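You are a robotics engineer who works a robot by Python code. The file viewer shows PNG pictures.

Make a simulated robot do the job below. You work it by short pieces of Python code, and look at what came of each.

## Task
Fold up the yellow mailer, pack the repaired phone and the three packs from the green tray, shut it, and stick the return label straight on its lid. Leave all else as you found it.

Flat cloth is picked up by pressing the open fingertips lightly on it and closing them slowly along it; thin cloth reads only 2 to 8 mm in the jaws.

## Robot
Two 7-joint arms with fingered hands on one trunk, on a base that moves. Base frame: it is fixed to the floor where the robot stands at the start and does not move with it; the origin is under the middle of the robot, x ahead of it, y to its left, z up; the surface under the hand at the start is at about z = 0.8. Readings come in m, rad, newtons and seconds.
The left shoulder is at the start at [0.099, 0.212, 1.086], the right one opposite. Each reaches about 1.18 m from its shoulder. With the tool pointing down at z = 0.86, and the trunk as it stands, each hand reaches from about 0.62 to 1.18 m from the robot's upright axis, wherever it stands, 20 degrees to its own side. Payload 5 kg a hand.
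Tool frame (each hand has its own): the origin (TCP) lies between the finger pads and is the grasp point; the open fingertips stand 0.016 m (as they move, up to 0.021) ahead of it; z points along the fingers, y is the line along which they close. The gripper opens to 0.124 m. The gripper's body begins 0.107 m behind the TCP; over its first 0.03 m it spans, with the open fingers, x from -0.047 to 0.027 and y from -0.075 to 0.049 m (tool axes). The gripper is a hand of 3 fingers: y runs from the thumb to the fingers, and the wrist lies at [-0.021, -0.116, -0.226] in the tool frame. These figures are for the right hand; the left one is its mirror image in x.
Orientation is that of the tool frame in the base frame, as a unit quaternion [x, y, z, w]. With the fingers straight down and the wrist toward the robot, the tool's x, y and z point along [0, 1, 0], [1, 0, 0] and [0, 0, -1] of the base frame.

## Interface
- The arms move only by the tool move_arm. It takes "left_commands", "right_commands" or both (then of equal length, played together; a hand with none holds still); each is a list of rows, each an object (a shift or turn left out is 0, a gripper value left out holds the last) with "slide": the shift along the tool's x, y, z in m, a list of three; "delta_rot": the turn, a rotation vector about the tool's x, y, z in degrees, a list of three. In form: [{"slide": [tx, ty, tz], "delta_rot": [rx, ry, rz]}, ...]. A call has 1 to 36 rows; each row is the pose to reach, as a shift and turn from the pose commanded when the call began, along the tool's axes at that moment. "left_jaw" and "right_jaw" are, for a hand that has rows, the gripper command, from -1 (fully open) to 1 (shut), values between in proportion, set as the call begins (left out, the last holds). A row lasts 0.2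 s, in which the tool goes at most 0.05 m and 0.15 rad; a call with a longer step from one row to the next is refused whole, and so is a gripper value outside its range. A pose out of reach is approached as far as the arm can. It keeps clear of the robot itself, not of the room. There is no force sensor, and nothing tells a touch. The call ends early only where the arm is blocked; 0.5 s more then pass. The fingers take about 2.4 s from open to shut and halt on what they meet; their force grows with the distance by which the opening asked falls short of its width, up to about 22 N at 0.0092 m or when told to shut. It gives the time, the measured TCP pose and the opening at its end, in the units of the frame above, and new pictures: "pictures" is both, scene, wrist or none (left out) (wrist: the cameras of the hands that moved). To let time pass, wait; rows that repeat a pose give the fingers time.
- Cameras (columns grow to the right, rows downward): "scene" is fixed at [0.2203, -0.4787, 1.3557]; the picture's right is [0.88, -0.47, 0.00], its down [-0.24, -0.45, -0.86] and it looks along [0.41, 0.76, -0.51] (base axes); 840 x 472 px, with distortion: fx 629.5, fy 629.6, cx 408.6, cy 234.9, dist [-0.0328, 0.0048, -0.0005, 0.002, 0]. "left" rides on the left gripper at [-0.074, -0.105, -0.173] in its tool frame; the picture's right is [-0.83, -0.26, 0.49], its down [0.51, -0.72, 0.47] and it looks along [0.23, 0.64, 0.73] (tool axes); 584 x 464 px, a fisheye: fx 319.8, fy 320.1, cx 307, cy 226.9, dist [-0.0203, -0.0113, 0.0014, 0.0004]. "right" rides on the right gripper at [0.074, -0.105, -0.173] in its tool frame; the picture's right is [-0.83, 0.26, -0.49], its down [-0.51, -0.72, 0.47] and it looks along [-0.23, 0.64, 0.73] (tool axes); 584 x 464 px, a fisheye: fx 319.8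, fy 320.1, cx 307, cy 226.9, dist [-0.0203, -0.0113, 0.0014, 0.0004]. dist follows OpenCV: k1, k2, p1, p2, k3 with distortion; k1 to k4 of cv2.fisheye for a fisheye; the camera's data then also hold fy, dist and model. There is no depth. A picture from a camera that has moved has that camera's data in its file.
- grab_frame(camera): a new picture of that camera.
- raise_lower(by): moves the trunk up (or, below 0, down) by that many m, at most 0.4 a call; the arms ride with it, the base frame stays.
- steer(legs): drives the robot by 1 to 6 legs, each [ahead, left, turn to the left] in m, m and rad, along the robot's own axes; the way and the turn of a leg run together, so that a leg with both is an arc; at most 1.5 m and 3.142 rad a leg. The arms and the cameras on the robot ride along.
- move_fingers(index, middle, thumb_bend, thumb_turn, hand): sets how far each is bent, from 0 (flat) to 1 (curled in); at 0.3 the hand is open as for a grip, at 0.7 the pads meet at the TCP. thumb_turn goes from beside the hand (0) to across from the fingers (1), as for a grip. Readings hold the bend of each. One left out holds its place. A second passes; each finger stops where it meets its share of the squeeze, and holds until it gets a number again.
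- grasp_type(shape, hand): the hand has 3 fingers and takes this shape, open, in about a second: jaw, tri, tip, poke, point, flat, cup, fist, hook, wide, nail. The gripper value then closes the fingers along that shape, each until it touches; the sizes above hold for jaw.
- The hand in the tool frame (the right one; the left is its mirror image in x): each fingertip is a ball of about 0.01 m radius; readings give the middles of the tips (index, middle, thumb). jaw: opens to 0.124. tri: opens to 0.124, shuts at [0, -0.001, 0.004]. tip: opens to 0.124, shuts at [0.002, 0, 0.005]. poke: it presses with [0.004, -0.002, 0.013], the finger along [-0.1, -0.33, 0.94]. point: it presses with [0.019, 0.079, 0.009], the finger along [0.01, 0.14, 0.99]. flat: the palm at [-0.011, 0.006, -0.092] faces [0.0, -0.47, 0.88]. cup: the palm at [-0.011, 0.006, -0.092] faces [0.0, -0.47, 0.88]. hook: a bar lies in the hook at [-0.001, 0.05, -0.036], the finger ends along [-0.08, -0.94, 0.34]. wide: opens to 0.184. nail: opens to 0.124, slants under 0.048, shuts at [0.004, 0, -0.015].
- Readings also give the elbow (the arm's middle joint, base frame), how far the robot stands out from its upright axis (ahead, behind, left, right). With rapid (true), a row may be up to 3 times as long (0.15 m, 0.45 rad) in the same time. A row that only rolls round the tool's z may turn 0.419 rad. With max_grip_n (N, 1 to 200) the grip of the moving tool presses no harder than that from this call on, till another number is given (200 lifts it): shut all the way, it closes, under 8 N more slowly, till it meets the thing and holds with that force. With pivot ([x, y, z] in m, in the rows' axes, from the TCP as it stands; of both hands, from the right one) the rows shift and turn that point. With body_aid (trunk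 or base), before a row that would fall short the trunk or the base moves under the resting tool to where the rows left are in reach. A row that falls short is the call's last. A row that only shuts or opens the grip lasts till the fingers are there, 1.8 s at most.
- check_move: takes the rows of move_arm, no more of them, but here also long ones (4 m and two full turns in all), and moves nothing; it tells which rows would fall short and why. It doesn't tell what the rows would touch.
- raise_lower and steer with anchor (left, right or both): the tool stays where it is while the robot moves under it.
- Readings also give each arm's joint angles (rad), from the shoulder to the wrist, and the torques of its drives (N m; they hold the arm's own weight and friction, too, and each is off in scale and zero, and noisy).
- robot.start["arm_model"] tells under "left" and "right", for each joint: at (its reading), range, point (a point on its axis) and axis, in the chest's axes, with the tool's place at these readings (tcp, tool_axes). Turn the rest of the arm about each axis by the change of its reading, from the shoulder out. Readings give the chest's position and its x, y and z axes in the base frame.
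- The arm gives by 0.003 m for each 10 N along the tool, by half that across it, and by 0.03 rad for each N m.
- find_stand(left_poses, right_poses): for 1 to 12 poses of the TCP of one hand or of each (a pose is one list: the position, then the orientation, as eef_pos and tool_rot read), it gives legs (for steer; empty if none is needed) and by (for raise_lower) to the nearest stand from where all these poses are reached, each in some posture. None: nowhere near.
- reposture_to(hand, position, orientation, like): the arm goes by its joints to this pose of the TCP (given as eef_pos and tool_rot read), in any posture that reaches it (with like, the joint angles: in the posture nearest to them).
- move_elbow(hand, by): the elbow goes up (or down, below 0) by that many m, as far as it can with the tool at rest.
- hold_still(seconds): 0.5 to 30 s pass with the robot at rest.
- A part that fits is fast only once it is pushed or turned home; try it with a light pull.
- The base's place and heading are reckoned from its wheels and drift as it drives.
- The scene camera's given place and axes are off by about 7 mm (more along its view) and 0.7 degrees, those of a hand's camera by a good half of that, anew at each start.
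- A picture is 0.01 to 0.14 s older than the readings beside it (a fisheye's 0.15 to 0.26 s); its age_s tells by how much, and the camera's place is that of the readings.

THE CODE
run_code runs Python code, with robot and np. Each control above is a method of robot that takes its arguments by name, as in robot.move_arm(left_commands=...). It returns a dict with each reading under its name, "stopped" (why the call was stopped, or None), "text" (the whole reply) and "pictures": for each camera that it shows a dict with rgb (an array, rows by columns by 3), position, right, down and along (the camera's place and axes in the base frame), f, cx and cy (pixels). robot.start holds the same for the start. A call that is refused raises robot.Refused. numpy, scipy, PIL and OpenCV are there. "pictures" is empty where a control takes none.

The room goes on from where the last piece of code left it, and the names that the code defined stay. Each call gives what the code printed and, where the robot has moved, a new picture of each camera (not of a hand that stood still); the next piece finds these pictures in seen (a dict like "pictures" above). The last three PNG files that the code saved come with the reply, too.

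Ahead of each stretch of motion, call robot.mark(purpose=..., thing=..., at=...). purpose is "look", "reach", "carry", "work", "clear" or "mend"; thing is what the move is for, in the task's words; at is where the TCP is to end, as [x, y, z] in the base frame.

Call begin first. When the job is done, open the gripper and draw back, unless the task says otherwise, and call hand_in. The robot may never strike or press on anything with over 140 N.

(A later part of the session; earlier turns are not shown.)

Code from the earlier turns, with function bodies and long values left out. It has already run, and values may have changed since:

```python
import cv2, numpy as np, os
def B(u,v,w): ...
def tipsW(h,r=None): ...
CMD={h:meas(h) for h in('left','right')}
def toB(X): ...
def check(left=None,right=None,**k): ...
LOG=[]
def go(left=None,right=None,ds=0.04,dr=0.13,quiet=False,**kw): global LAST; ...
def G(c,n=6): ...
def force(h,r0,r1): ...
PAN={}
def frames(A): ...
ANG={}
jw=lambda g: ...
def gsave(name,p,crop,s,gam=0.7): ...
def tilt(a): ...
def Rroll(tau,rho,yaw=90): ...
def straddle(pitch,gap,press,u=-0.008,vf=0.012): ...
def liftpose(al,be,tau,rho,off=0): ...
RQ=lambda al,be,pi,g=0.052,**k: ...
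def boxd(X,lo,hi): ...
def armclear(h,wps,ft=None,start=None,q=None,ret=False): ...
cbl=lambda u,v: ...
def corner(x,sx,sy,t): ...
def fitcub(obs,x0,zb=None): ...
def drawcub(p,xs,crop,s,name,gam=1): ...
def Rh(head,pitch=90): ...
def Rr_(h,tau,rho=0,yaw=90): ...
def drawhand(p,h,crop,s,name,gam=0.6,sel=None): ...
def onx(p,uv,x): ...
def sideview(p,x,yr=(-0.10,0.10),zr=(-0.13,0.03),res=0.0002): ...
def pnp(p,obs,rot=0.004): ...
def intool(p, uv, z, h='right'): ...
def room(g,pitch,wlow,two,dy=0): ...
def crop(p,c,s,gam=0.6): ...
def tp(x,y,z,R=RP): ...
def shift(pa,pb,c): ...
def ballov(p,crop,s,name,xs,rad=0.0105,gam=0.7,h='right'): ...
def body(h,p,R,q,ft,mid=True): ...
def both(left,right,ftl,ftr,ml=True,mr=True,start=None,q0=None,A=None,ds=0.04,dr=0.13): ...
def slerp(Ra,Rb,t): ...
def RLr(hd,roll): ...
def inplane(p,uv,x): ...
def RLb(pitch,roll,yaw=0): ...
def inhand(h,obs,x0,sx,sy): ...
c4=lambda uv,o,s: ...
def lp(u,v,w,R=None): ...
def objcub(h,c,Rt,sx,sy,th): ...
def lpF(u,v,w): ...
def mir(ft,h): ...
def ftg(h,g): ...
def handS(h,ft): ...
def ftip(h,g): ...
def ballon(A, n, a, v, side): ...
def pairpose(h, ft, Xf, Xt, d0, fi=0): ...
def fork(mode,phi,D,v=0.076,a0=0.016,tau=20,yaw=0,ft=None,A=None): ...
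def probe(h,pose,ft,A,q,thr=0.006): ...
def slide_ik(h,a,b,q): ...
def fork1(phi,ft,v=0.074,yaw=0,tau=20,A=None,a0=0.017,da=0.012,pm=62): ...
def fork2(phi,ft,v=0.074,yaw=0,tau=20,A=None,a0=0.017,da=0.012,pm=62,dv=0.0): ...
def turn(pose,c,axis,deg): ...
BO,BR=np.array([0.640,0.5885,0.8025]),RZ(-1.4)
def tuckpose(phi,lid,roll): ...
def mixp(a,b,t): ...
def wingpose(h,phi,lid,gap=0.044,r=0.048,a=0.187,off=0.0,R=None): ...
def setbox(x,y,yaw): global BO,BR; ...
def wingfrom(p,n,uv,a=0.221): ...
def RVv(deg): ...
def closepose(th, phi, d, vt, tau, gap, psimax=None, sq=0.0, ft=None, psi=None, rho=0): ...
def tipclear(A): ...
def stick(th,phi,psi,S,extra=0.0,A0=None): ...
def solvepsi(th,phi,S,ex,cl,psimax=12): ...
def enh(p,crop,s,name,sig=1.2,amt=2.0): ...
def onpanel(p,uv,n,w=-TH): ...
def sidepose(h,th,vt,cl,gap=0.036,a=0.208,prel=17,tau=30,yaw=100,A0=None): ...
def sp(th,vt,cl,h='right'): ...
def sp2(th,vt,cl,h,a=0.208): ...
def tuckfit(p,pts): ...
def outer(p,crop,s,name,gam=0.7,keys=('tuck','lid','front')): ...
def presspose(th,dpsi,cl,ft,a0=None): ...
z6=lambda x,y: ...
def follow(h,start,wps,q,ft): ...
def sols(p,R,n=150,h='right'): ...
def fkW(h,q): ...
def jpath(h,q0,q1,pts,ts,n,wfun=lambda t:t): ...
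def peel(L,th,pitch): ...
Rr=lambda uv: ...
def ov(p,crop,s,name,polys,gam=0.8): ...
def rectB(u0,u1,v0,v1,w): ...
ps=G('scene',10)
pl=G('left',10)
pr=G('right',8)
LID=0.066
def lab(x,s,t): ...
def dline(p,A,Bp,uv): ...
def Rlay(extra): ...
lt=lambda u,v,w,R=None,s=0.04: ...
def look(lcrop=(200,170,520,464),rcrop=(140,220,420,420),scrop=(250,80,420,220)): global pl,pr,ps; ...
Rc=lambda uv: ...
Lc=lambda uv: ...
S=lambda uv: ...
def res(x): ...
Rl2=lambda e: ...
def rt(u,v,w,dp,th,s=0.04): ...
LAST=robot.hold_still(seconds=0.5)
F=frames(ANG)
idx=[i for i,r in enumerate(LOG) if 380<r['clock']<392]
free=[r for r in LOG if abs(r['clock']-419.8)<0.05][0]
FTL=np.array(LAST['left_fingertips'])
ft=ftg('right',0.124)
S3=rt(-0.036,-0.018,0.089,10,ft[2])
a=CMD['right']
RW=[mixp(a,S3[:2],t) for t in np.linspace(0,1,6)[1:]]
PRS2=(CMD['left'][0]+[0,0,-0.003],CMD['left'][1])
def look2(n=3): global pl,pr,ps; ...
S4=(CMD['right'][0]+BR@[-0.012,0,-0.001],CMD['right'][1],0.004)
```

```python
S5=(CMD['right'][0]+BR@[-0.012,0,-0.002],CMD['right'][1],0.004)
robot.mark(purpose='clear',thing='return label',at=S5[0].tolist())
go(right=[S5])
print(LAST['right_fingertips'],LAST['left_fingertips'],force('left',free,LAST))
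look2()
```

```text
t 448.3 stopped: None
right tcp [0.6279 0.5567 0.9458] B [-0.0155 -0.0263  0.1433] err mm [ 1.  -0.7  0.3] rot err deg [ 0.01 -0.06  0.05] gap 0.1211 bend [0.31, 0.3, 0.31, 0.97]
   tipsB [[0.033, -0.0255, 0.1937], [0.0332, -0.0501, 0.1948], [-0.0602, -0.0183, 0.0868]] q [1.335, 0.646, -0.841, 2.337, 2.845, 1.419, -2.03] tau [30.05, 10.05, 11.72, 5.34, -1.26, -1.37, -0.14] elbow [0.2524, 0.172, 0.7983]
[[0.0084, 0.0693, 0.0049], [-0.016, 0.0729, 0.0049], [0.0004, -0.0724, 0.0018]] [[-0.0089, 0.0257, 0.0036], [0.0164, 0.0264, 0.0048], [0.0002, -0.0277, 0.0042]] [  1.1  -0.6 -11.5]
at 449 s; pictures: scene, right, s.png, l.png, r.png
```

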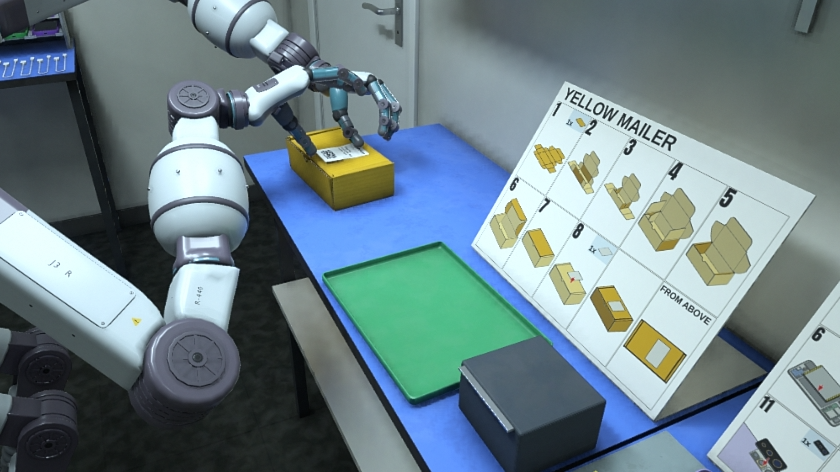

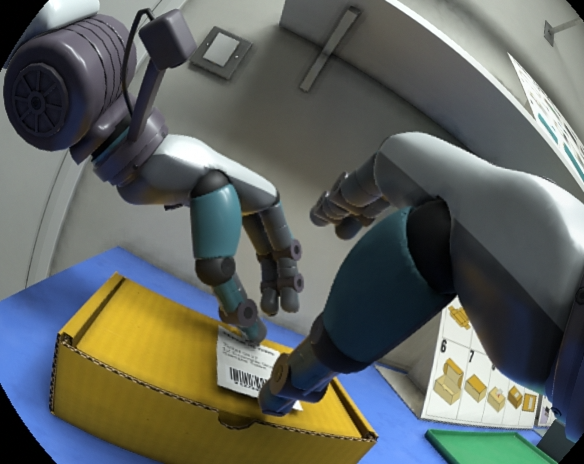

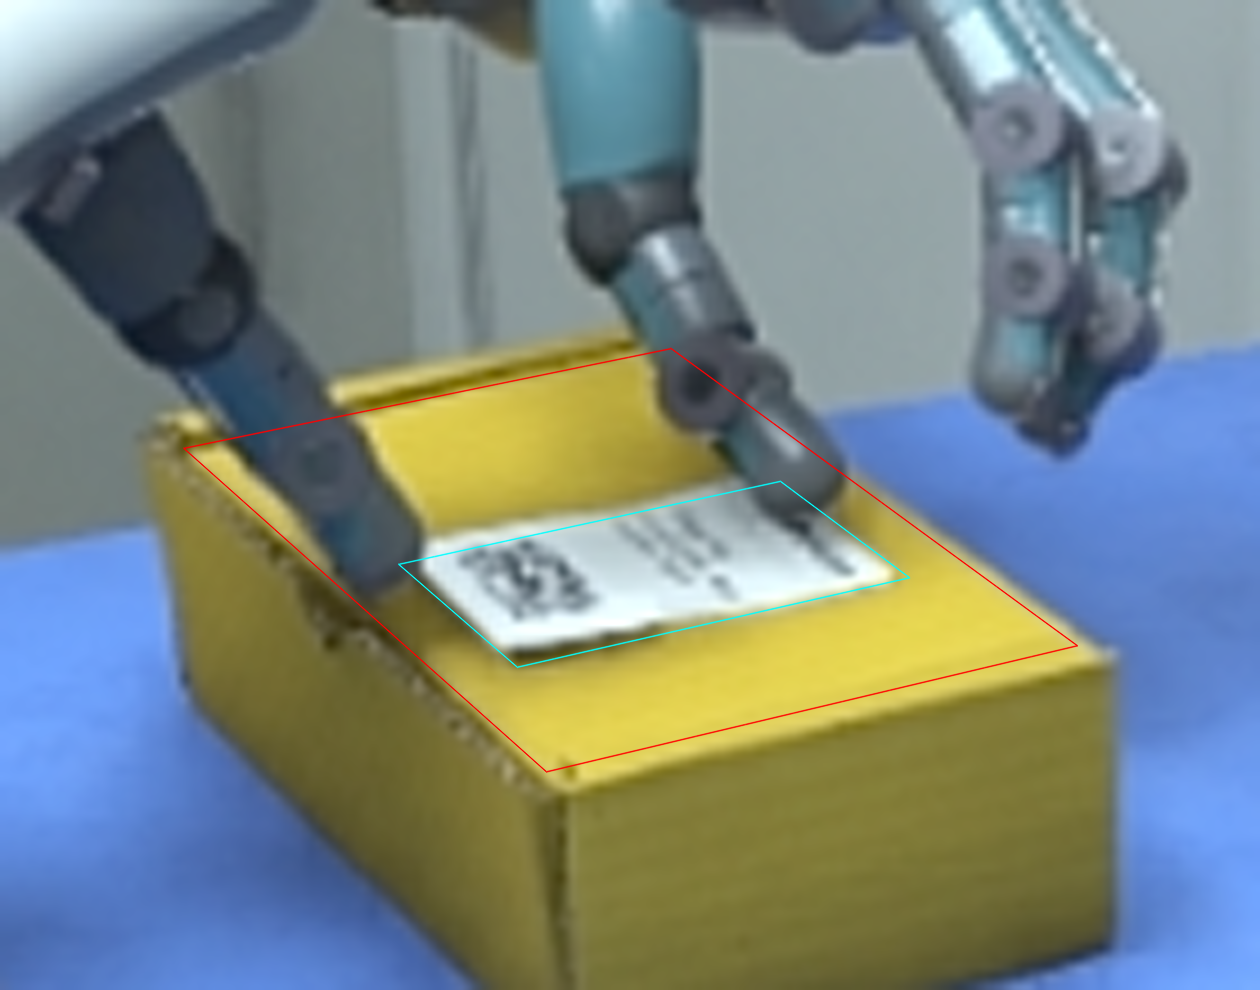

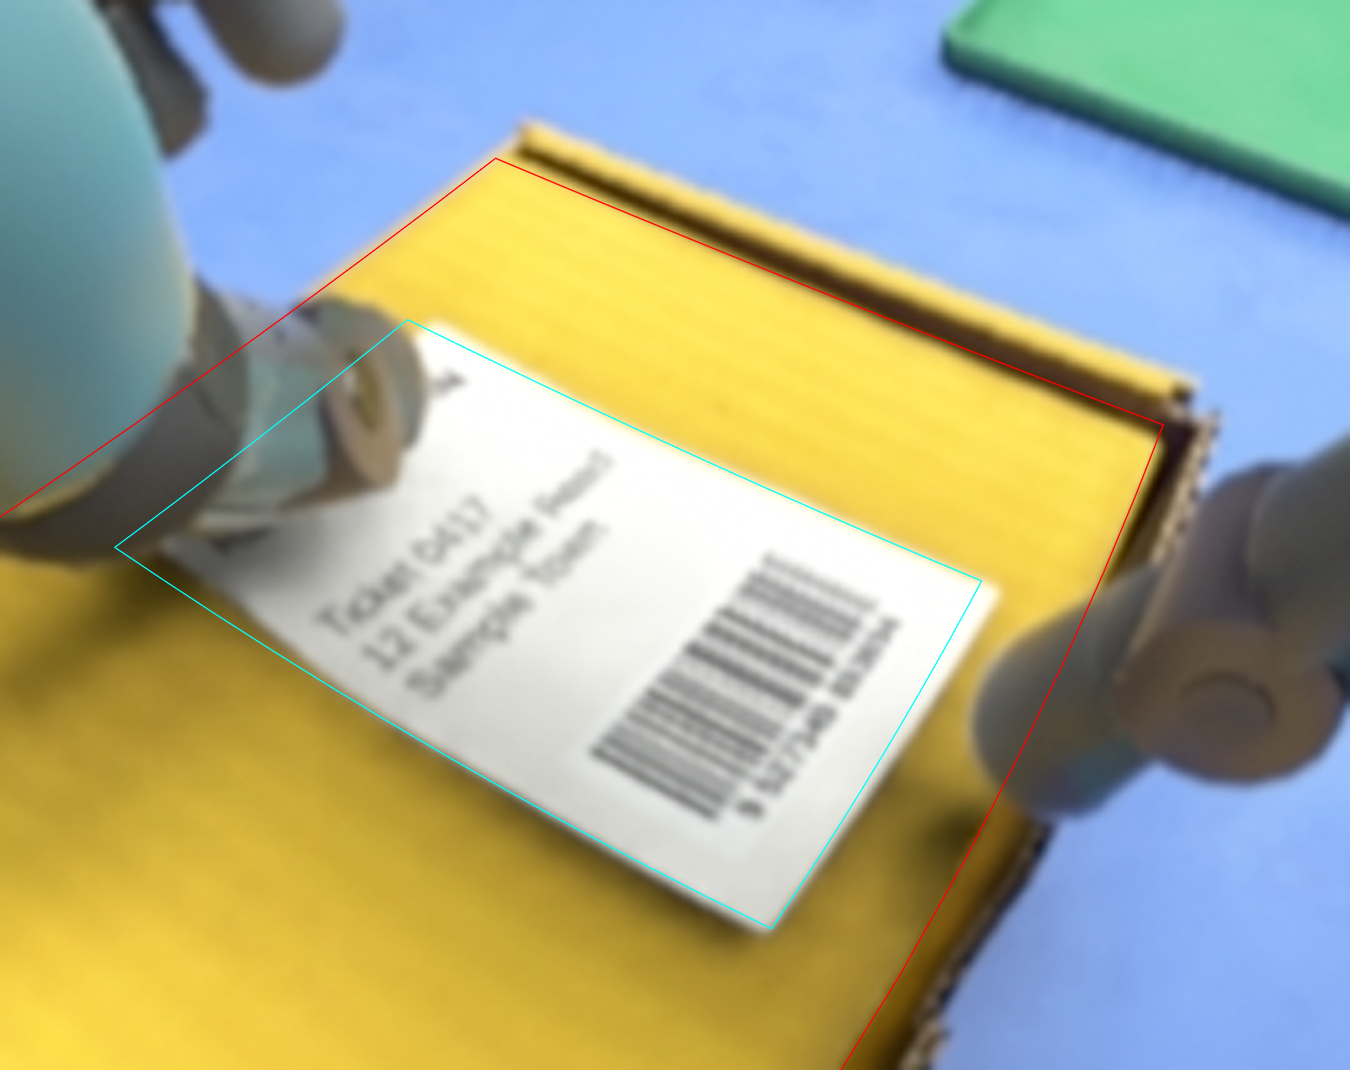

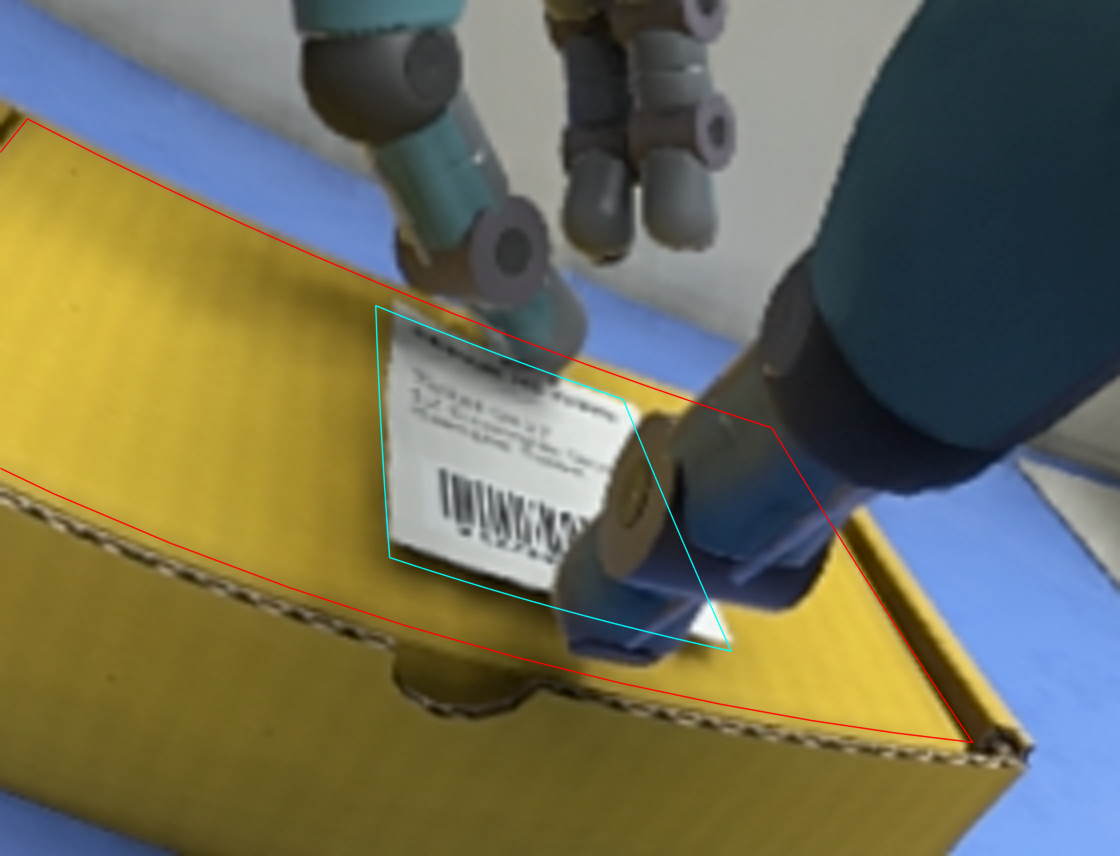

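```python
cp=np.array(LAST['chest position']);cR=np.array(LAST['chest axes']).T
FTL=np.array([[-0.0089,0.0257,0.0036],[0.0164,0.0264,0.0048],[-0.0001,-0.0287,0.0039]]);FTR=np.array(LAST['right_fingertips'])
print(toB(CMD['left'][0]+CMD['left'][1]@FTL[2]))
RR=[(CMD['right'][0]+BR@[-0.006,-0.012,0.022],RVv(-3)@CMD['right'][1],0.026),(B(-0.035,-0.085,0.205),Rh(5,32),0.035),(B(-0.045,-0.16,0.225),Rh(8,28),0.035)]
M1=[lt(0.0365,-0.019,0.084,None,0.01),lt(0.030,-0.0195,0.091,None,0.012),lt(0.006,-0.02,0.091,None,0.025),lt(0.0,-0.02,0.086,None,0.01),lt(0.0,-0.02,0.0748,None,0.006)]
M1+=[M1[-1]]*2
both(M1,RR,FTL,FTR);check(left=M1,right=RR)
```

```text
[ 0.0375 -0.019   0.075 ]
{'left': 8, 'right': 6} {'l-back': (9, 'middletip', 5), 'l-lid': (-3, 'thumbtip', 5), 'r-front': (27, 'thumbtip', 0), 'r-tuck': (30, 'thumbtip', 0)} margins {'left': np.float64(0.4), 'right': np.float64(-0.02)} {'left': [2.37, 0.65, -2.0, 1.77, 1.08, 0.02, 1.22], 'right': [1.53, 1.26, -1.0, 2.42, 2.84, 0.95, -1.58]}
8 rows: right hand would fall short: row 3 (row 3: joint 5 at its end (1 is at the shoulder); short by 0.022 m and 0.052 rad; another posture of the arm reaches the last pose; with body_aid the robot looks for a place from which the rows are in reach)
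left fingertips at the last pose, as now bent (base frame): [[0.681, 0.533, 0.904], [0.696, 0.546, 0.888], [0.643, 0.562, 0.876]]
right fingertips at the last pose, as now bent (base frame): [[0.639, 0.436, 1.086], [0.643, 0.412, 1.089], [0.572, 0.418, 0.963]]
at 449 s; pictures: scene
```

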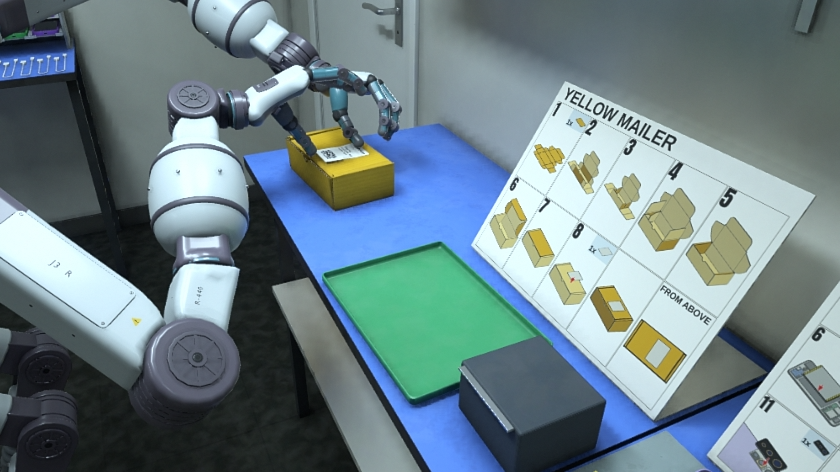

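```python
RR=[(CMD['right'][0]+BR@[-0.003,-0.008,0.020],RVv(-6)@CMD['right'][1],0.026),(B(-0.02,-0.075,0.20),Rh(2,24),0.035),(B(-0.025,-0.16,0.225),Rh(2,16),0.035)]
both(M1,RR,FTL,FTR);check(left=M1,right=RR)
```

```text
{'left': 8, 'right': 6} {'l-back': (9, 'middletip', 5), 'l-lid': (-3, 'thumbtip', 5), 'r-front': (24, 'thumbtip', 0), 'r-lid': (25, 'thumbtip', 0), 'r-tuck': (25, 'thumbtip', 0)} margins {'left': np.float64(0.4), 'right': np.float64(0.12)} {'left': [2.37, 0.65, -2.0, 1.77, 1.08, 0.02, 1.22], 'right': [1.15, 1.03, -0.66, 2.36, 2.5, 0.96, -1.66]}
8 rows: every row is in reach
left fingertips at the last pose, as now bent (base frame): [[0.681, 0.533, 0.904], [0.696, 0.546, 0.888], [0.643, 0.562, 0.876]]
right fingertips at the last pose, as now bent (base frame): [[0.647, 0.433, 1.093], [0.649, 0.408, 1.096], [0.605, 0.422, 0.958]]
at 449 s; pictures: scene
```

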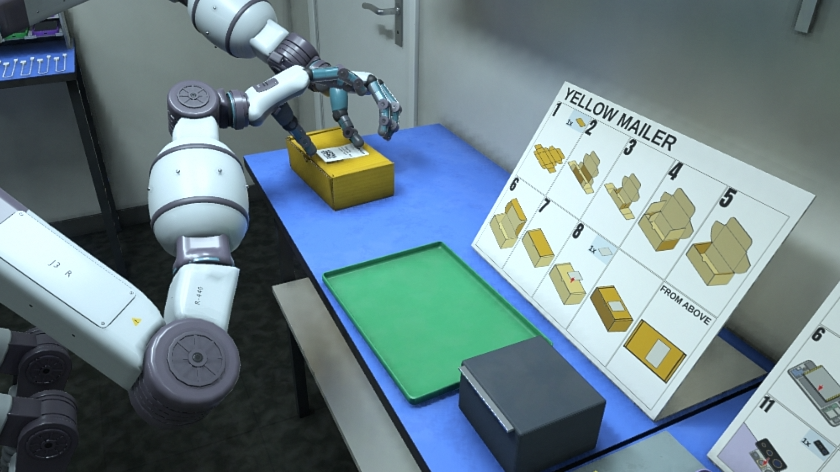

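```python
robot.mark(purpose='clear',thing='return label',at=RR[-1][0].tolist())
go(left=[lt(0.0375,-0.019,0.080,None,0.01),lt(0.037,-0.019,0.085,None,0.01),lt(0.036,-0.019,0.089,None,0.01),lt(0.033,-0.0195,0.092,None,0.012)],right=RR)
free2=LAST
look2()
```

```text
t 451.4 stopped: None
left tcp [0.6985 0.5547 0.9089] B [ 0.0549 -0.0312  0.1064] err mm [-0.6 -0.4  0.1] rot err deg [ 0.13 -0.12  0.08] gap 0.0354 bend [0.6, 0.59, 0.58, 1.0]
   tipsB [[0.0689, -0.0509, 0.1194], [0.0853, -0.0389, 0.1043], [0.0336, -0.0199, 0.0931]] q [2.498, 0.574, -2.157, 1.689, 1.079, 0.14, 1.33] tau [28.23, -2.85, 30.66, -3.42, 0.15, 1.61, 0.04] elbow [0.3789, 1.0954, 1.1902]
right tcp [0.6218 0.422  1.0265] B [-0.027  -0.1607  0.224 ] err mm [-2.  -0.8 -1. ] rot err deg [-0.08 -0.02 -0.14] gap 0.1211 bend [0.31, 0.3, 0.31, 0.97]
   tipsB [[-0.0032, -0.1524, 0.2893], [-0.0024, -0.1768, 0.2928], [-0.0452, -0.1602, 0.1539]] q [1.143, 1.033, -0.654, 2.367, 2.499, 0.96, -1.658] tau [23.19, 21.18, 13.35, 5.27, -1.02, -0.53, -0.07] elbow [0.1294, 0.0362, 0.8706]
at 451 s; pictures: scene, right, left, s.png, l.png, r.png
```

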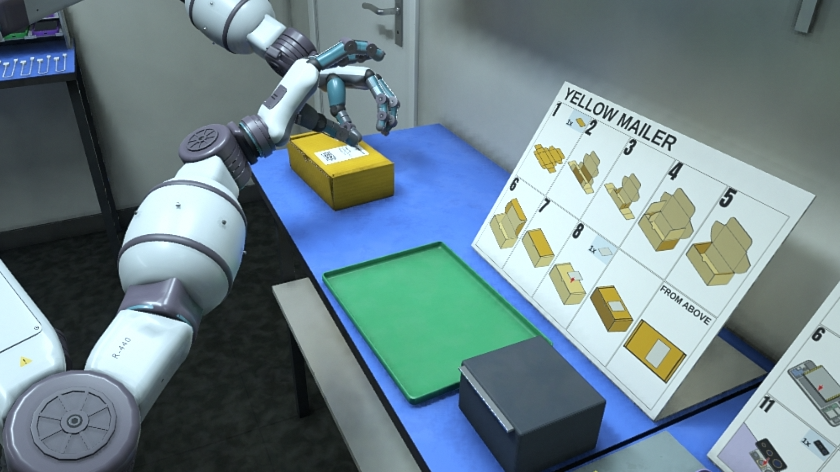

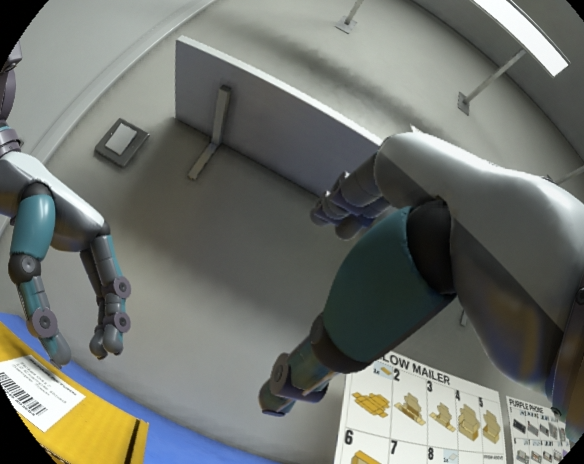

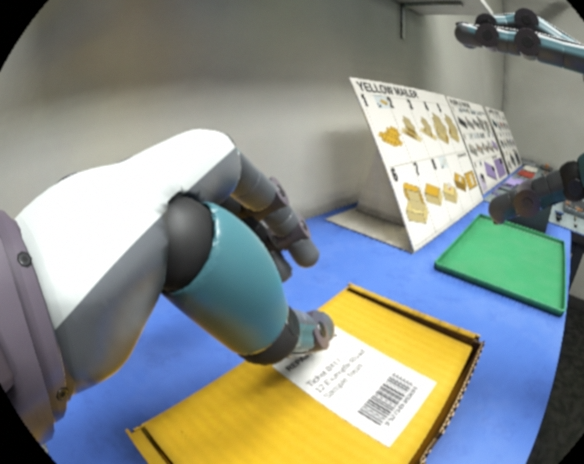

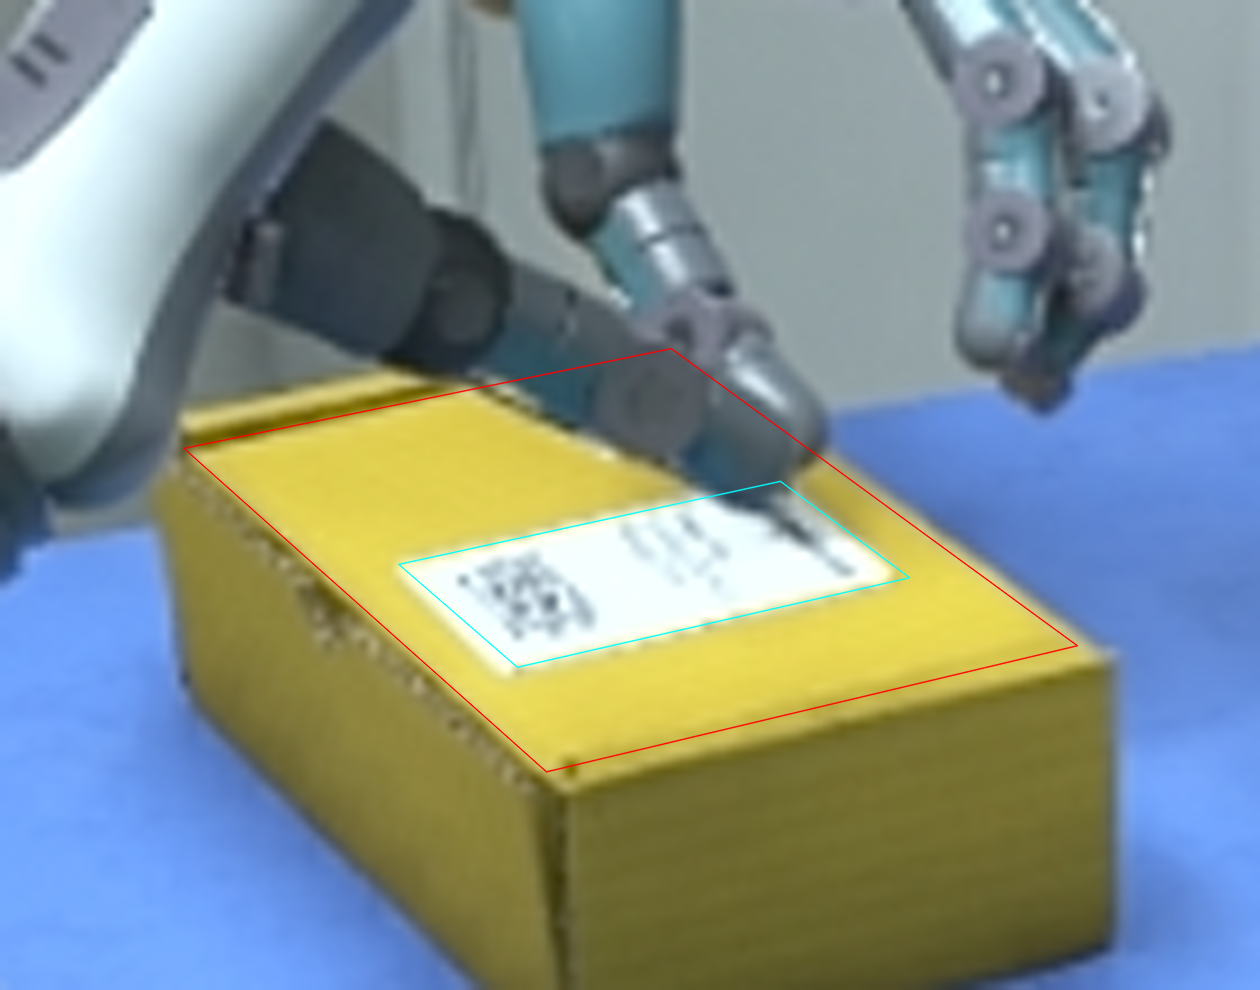

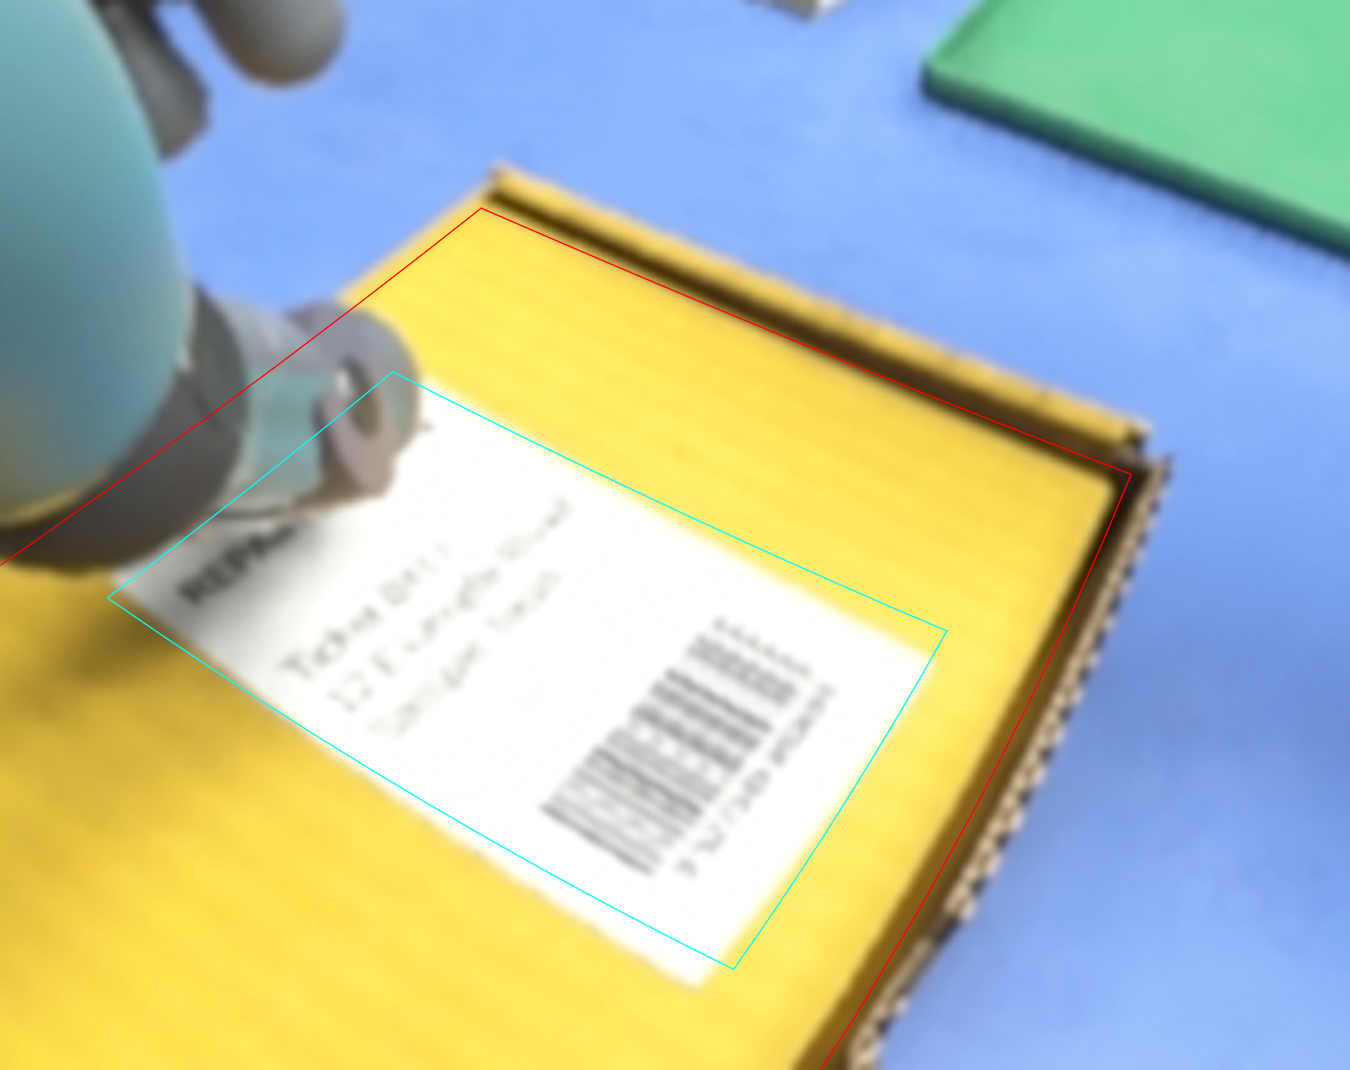

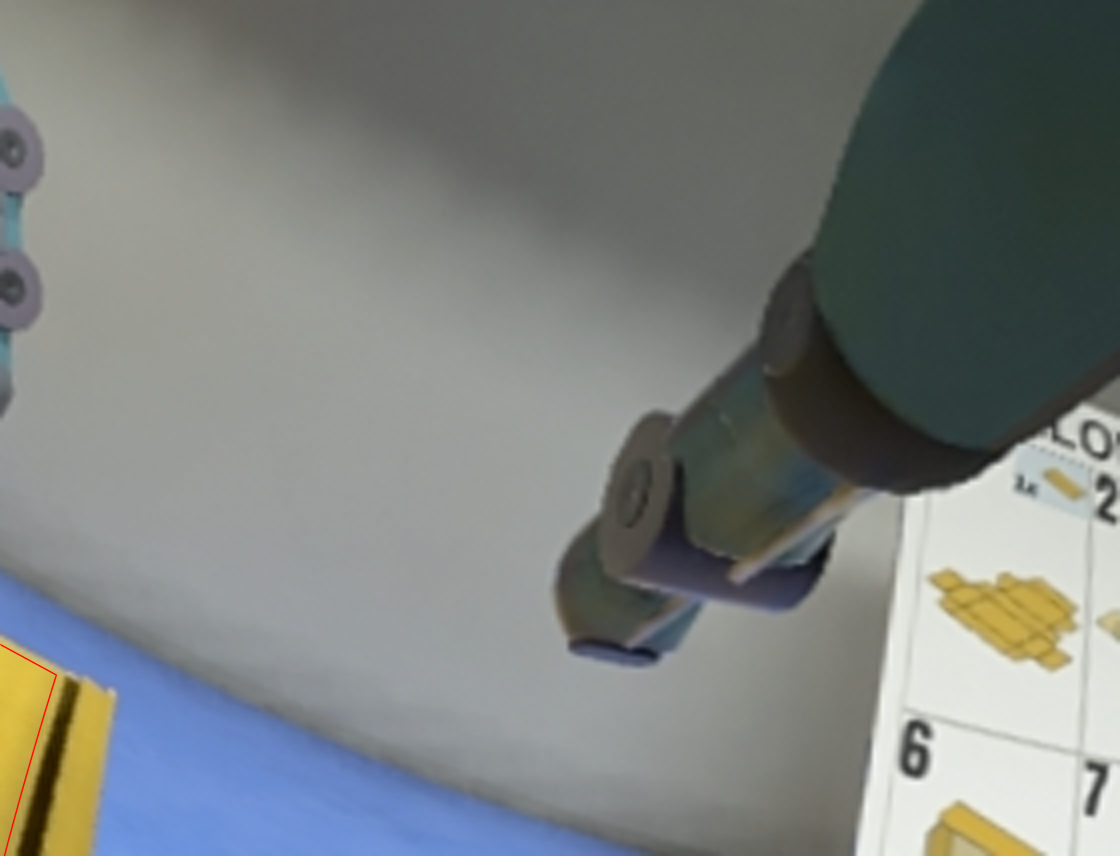

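```python
M1=[lt(0.006,-0.02,0.091,None,0.028),lt(0.0,-0.02,0.085,None,0.01),lt(0.0,-0.02,0.074,None,0.006)];M1+=[M1[-1]]*2
robot.mark(purpose='work',thing='return label',at=M1[-1][0].tolist())
go(left=M1)
print(LAST['left_fingertips'],force('left',free2,LAST))
look2()
```

```text
t 453.1 stopped: None
left tcp [0.6656 0.5547 0.8953] B [ 0.0221 -0.0298  0.0928] err mm [-0.5  1.4  4.5] rot err deg [ 0.09 -0.03  0.04] gap 0.0335 bend [0.6, 0.59, 0.6, 1.0]
   tipsB [[0.036, -0.0495, 0.1058], [0.0524, -0.0376, 0.0906], [0.0004, -0.0206, 0.0811]] q [2.382, 0.654, -2.009, 1.777, 1.066, 0.021, 1.236] tau [24.18, -4.3, 23.99, -1.31, 0.08, 0.18, -0.29] elbow [0.3695, 1.1241, 1.1442]
[[-0.0089, 0.0257, 0.0036], [0.0164, 0.0264, 0.0048], [-0.0021, -0.026, 0.0034]] [-2.8  0.6 -7.4]
at 454 s; pictures: scene, left, s.png, l.png, r.png
```

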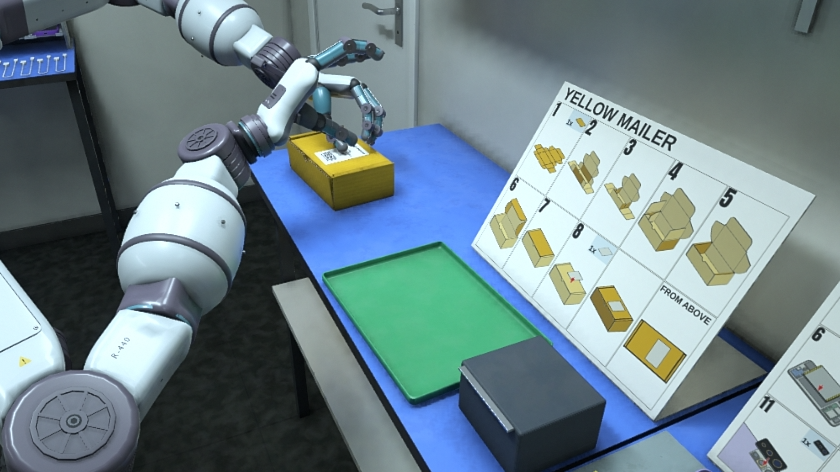

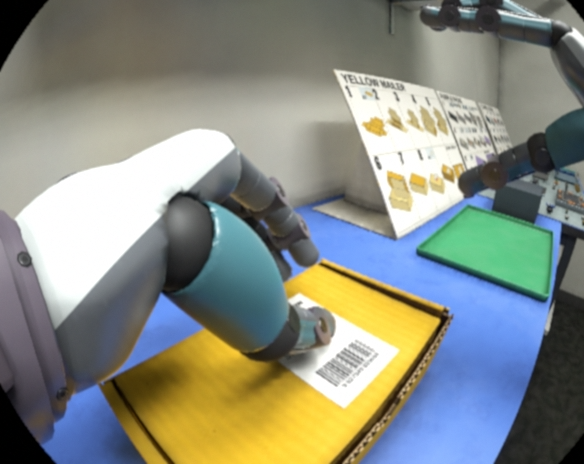

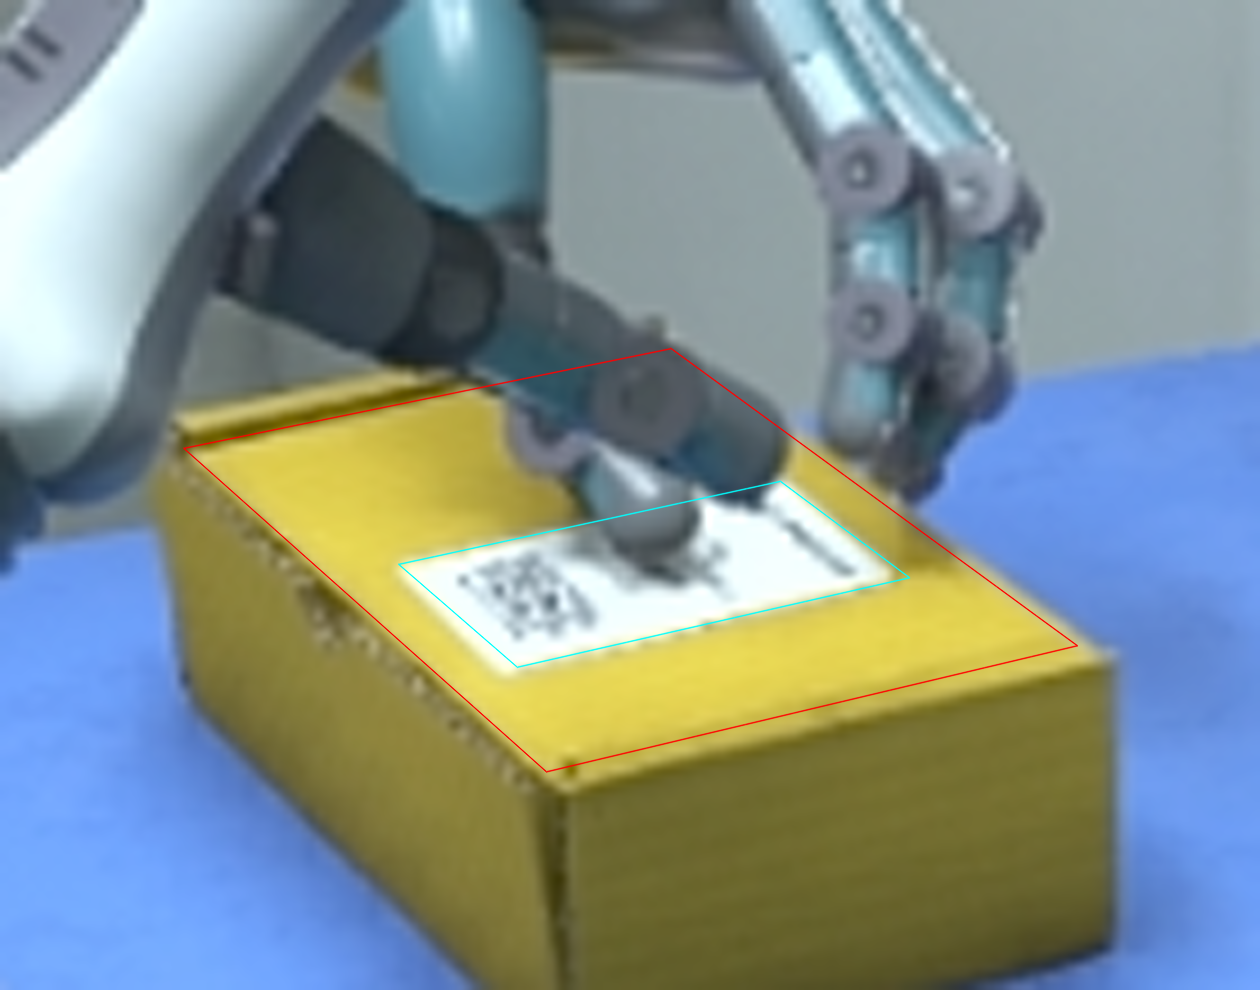

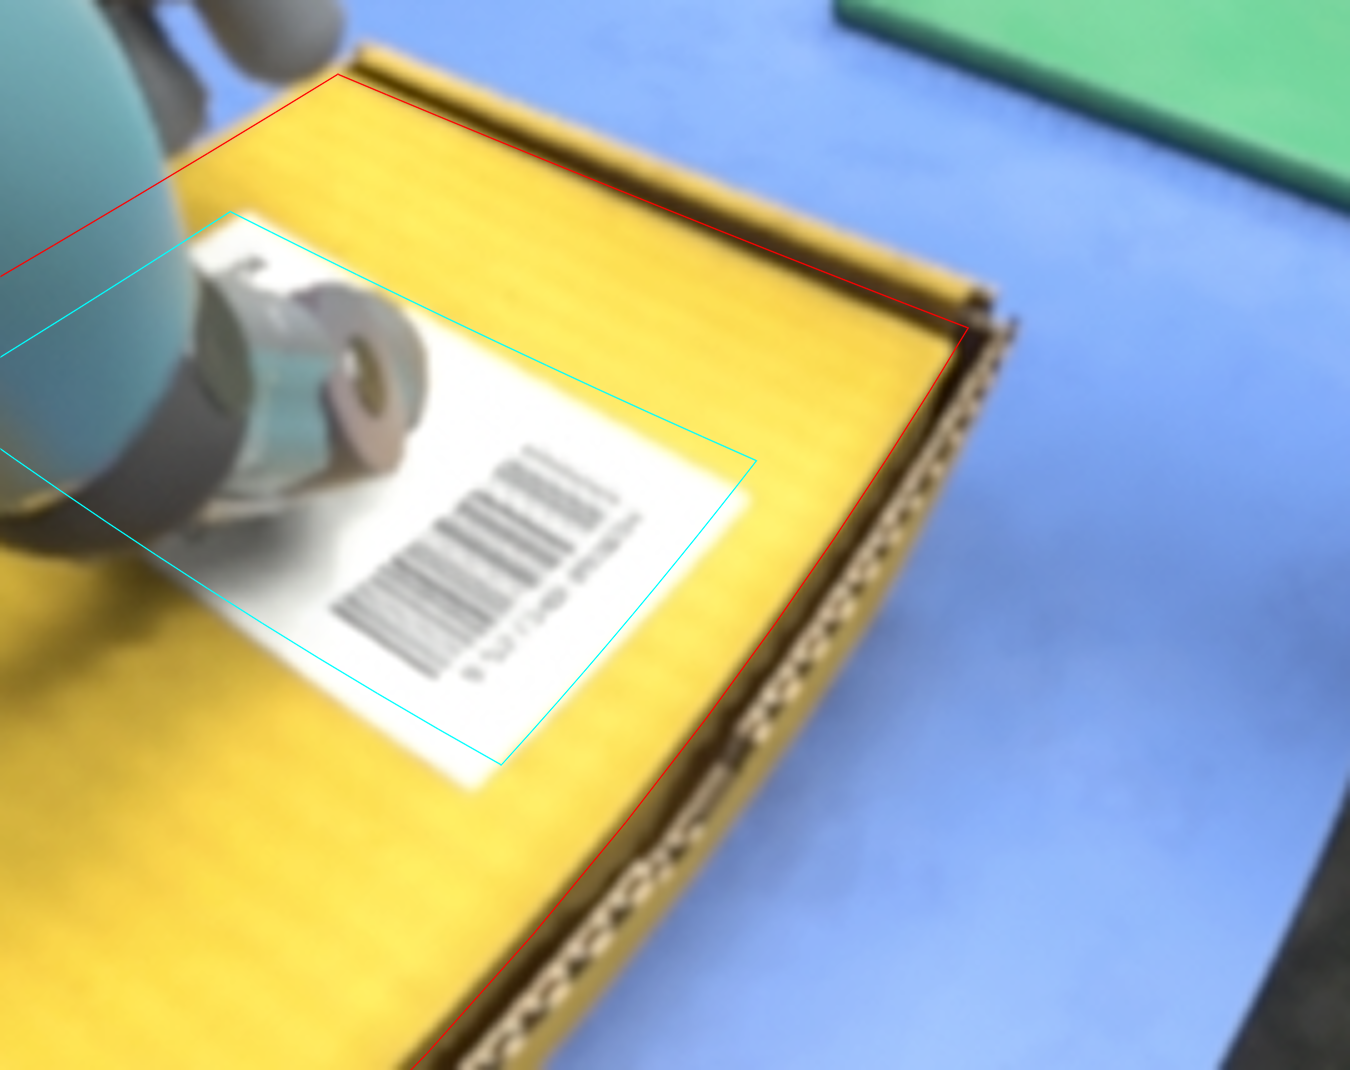

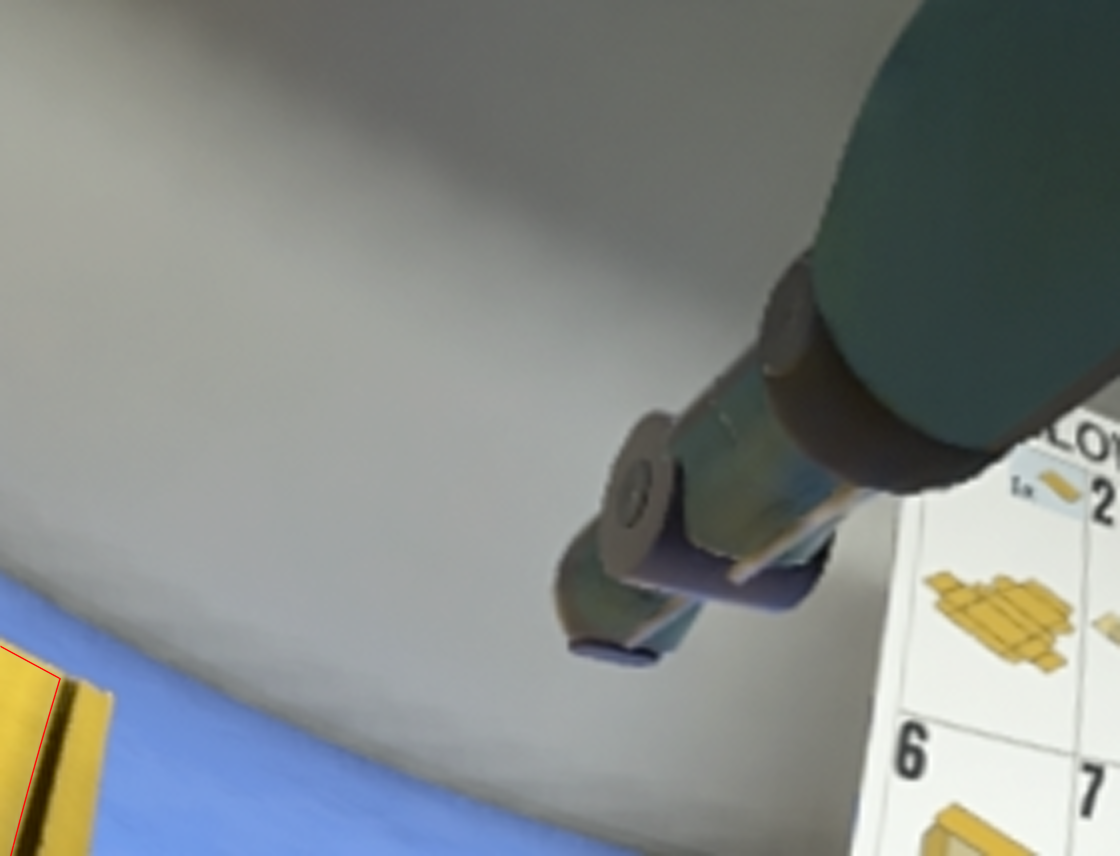

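```python
M2=[lt(0.0,-0.02,0.083,None,0.01),lt(-0.005,-0.02,0.090,None,0.012),lt(-0.026,-0.02,0.090,None,0.028),lt(-0.032,-0.02,0.084,None,0.01),lt(-0.032,-0.02,0.0725,None,0.006)];M2+=[M2[-1]]*3
both(M2,None,FTL,FTR);check(left=M2)
robot.mark(purpose='work',thing='return label',at=M2[-1][0].tolist())
r0=LAST
go(left=M2)
print(LAST['left_fingertips'],force('left',free2,LAST),force('left',r0,LAST))
look2()
ov(pl,(150,200,480,464),4,'l.png',[(rectB(-0.060,0.062,-0.0975,0.0975,0.065),(255,0,0)),(rectB(-0.045,0.047,-0.0507,0.0107,LID),(0,255,255))])
```

```text
{'left': 9, 'right': 1} {'l-front': (19, 'thumbtip', 5), 'l-back': (17, 'middletip', 0), 'l-lid': (-5, 'thumbtip', 5), 'l-tuck': (15, 'thumbtip', 5)} margins {'left': np.float64(0.55), 'right': np.float64(0.15)} {'left': [2.26, 0.72, -1.85, 1.86, 1.01, -0.1, 1.21], 'right': [1.15, 1.02, -0.66, 2.36, 2.5, 0.96, -1.66]}
9 rows: every row is in reach
left fingertips at the last pose, as now bent (base frame): [[0.649, 0.532, 0.901], [0.664, 0.544, 0.886], [0.611, 0.561, 0.874]]
t 460.0 stopped: None
left tcp [0.6324 0.5511 0.8922] B [-0.0113 -0.0321  0.0897] err mm [-1.7 -0.9  2.9] rot err deg [ 0.09 -0.03  0.04] gap 0.0339 bend [0.6, 0.59, 0.6, 1.0]
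   tipsB [[0.0027, -0.0518, 0.1027], [0.0191, -0.0399, 0.0875], [-0.0321, -0.0232, 0.0788]] q [2.258, 0.721, -1.843, 1.873, 1.004, -0.108, 1.213] tau [20.37, -3.74, 24.04, -0.36, -0.25, -0.63, -0.53] elbow [0.3556, 1.1525, 1.0969]
[[-0.0089, 0.0257, 0.0036], [0.0164, 0.0264, 0.0048], [-0.0023, -0.0249, 0.003]] [ -4.5   1.1 -10.6] [-1.2  0.9 -3. ]
at 460 s; pictures: scene, left, s.png, r.png, l.png
```

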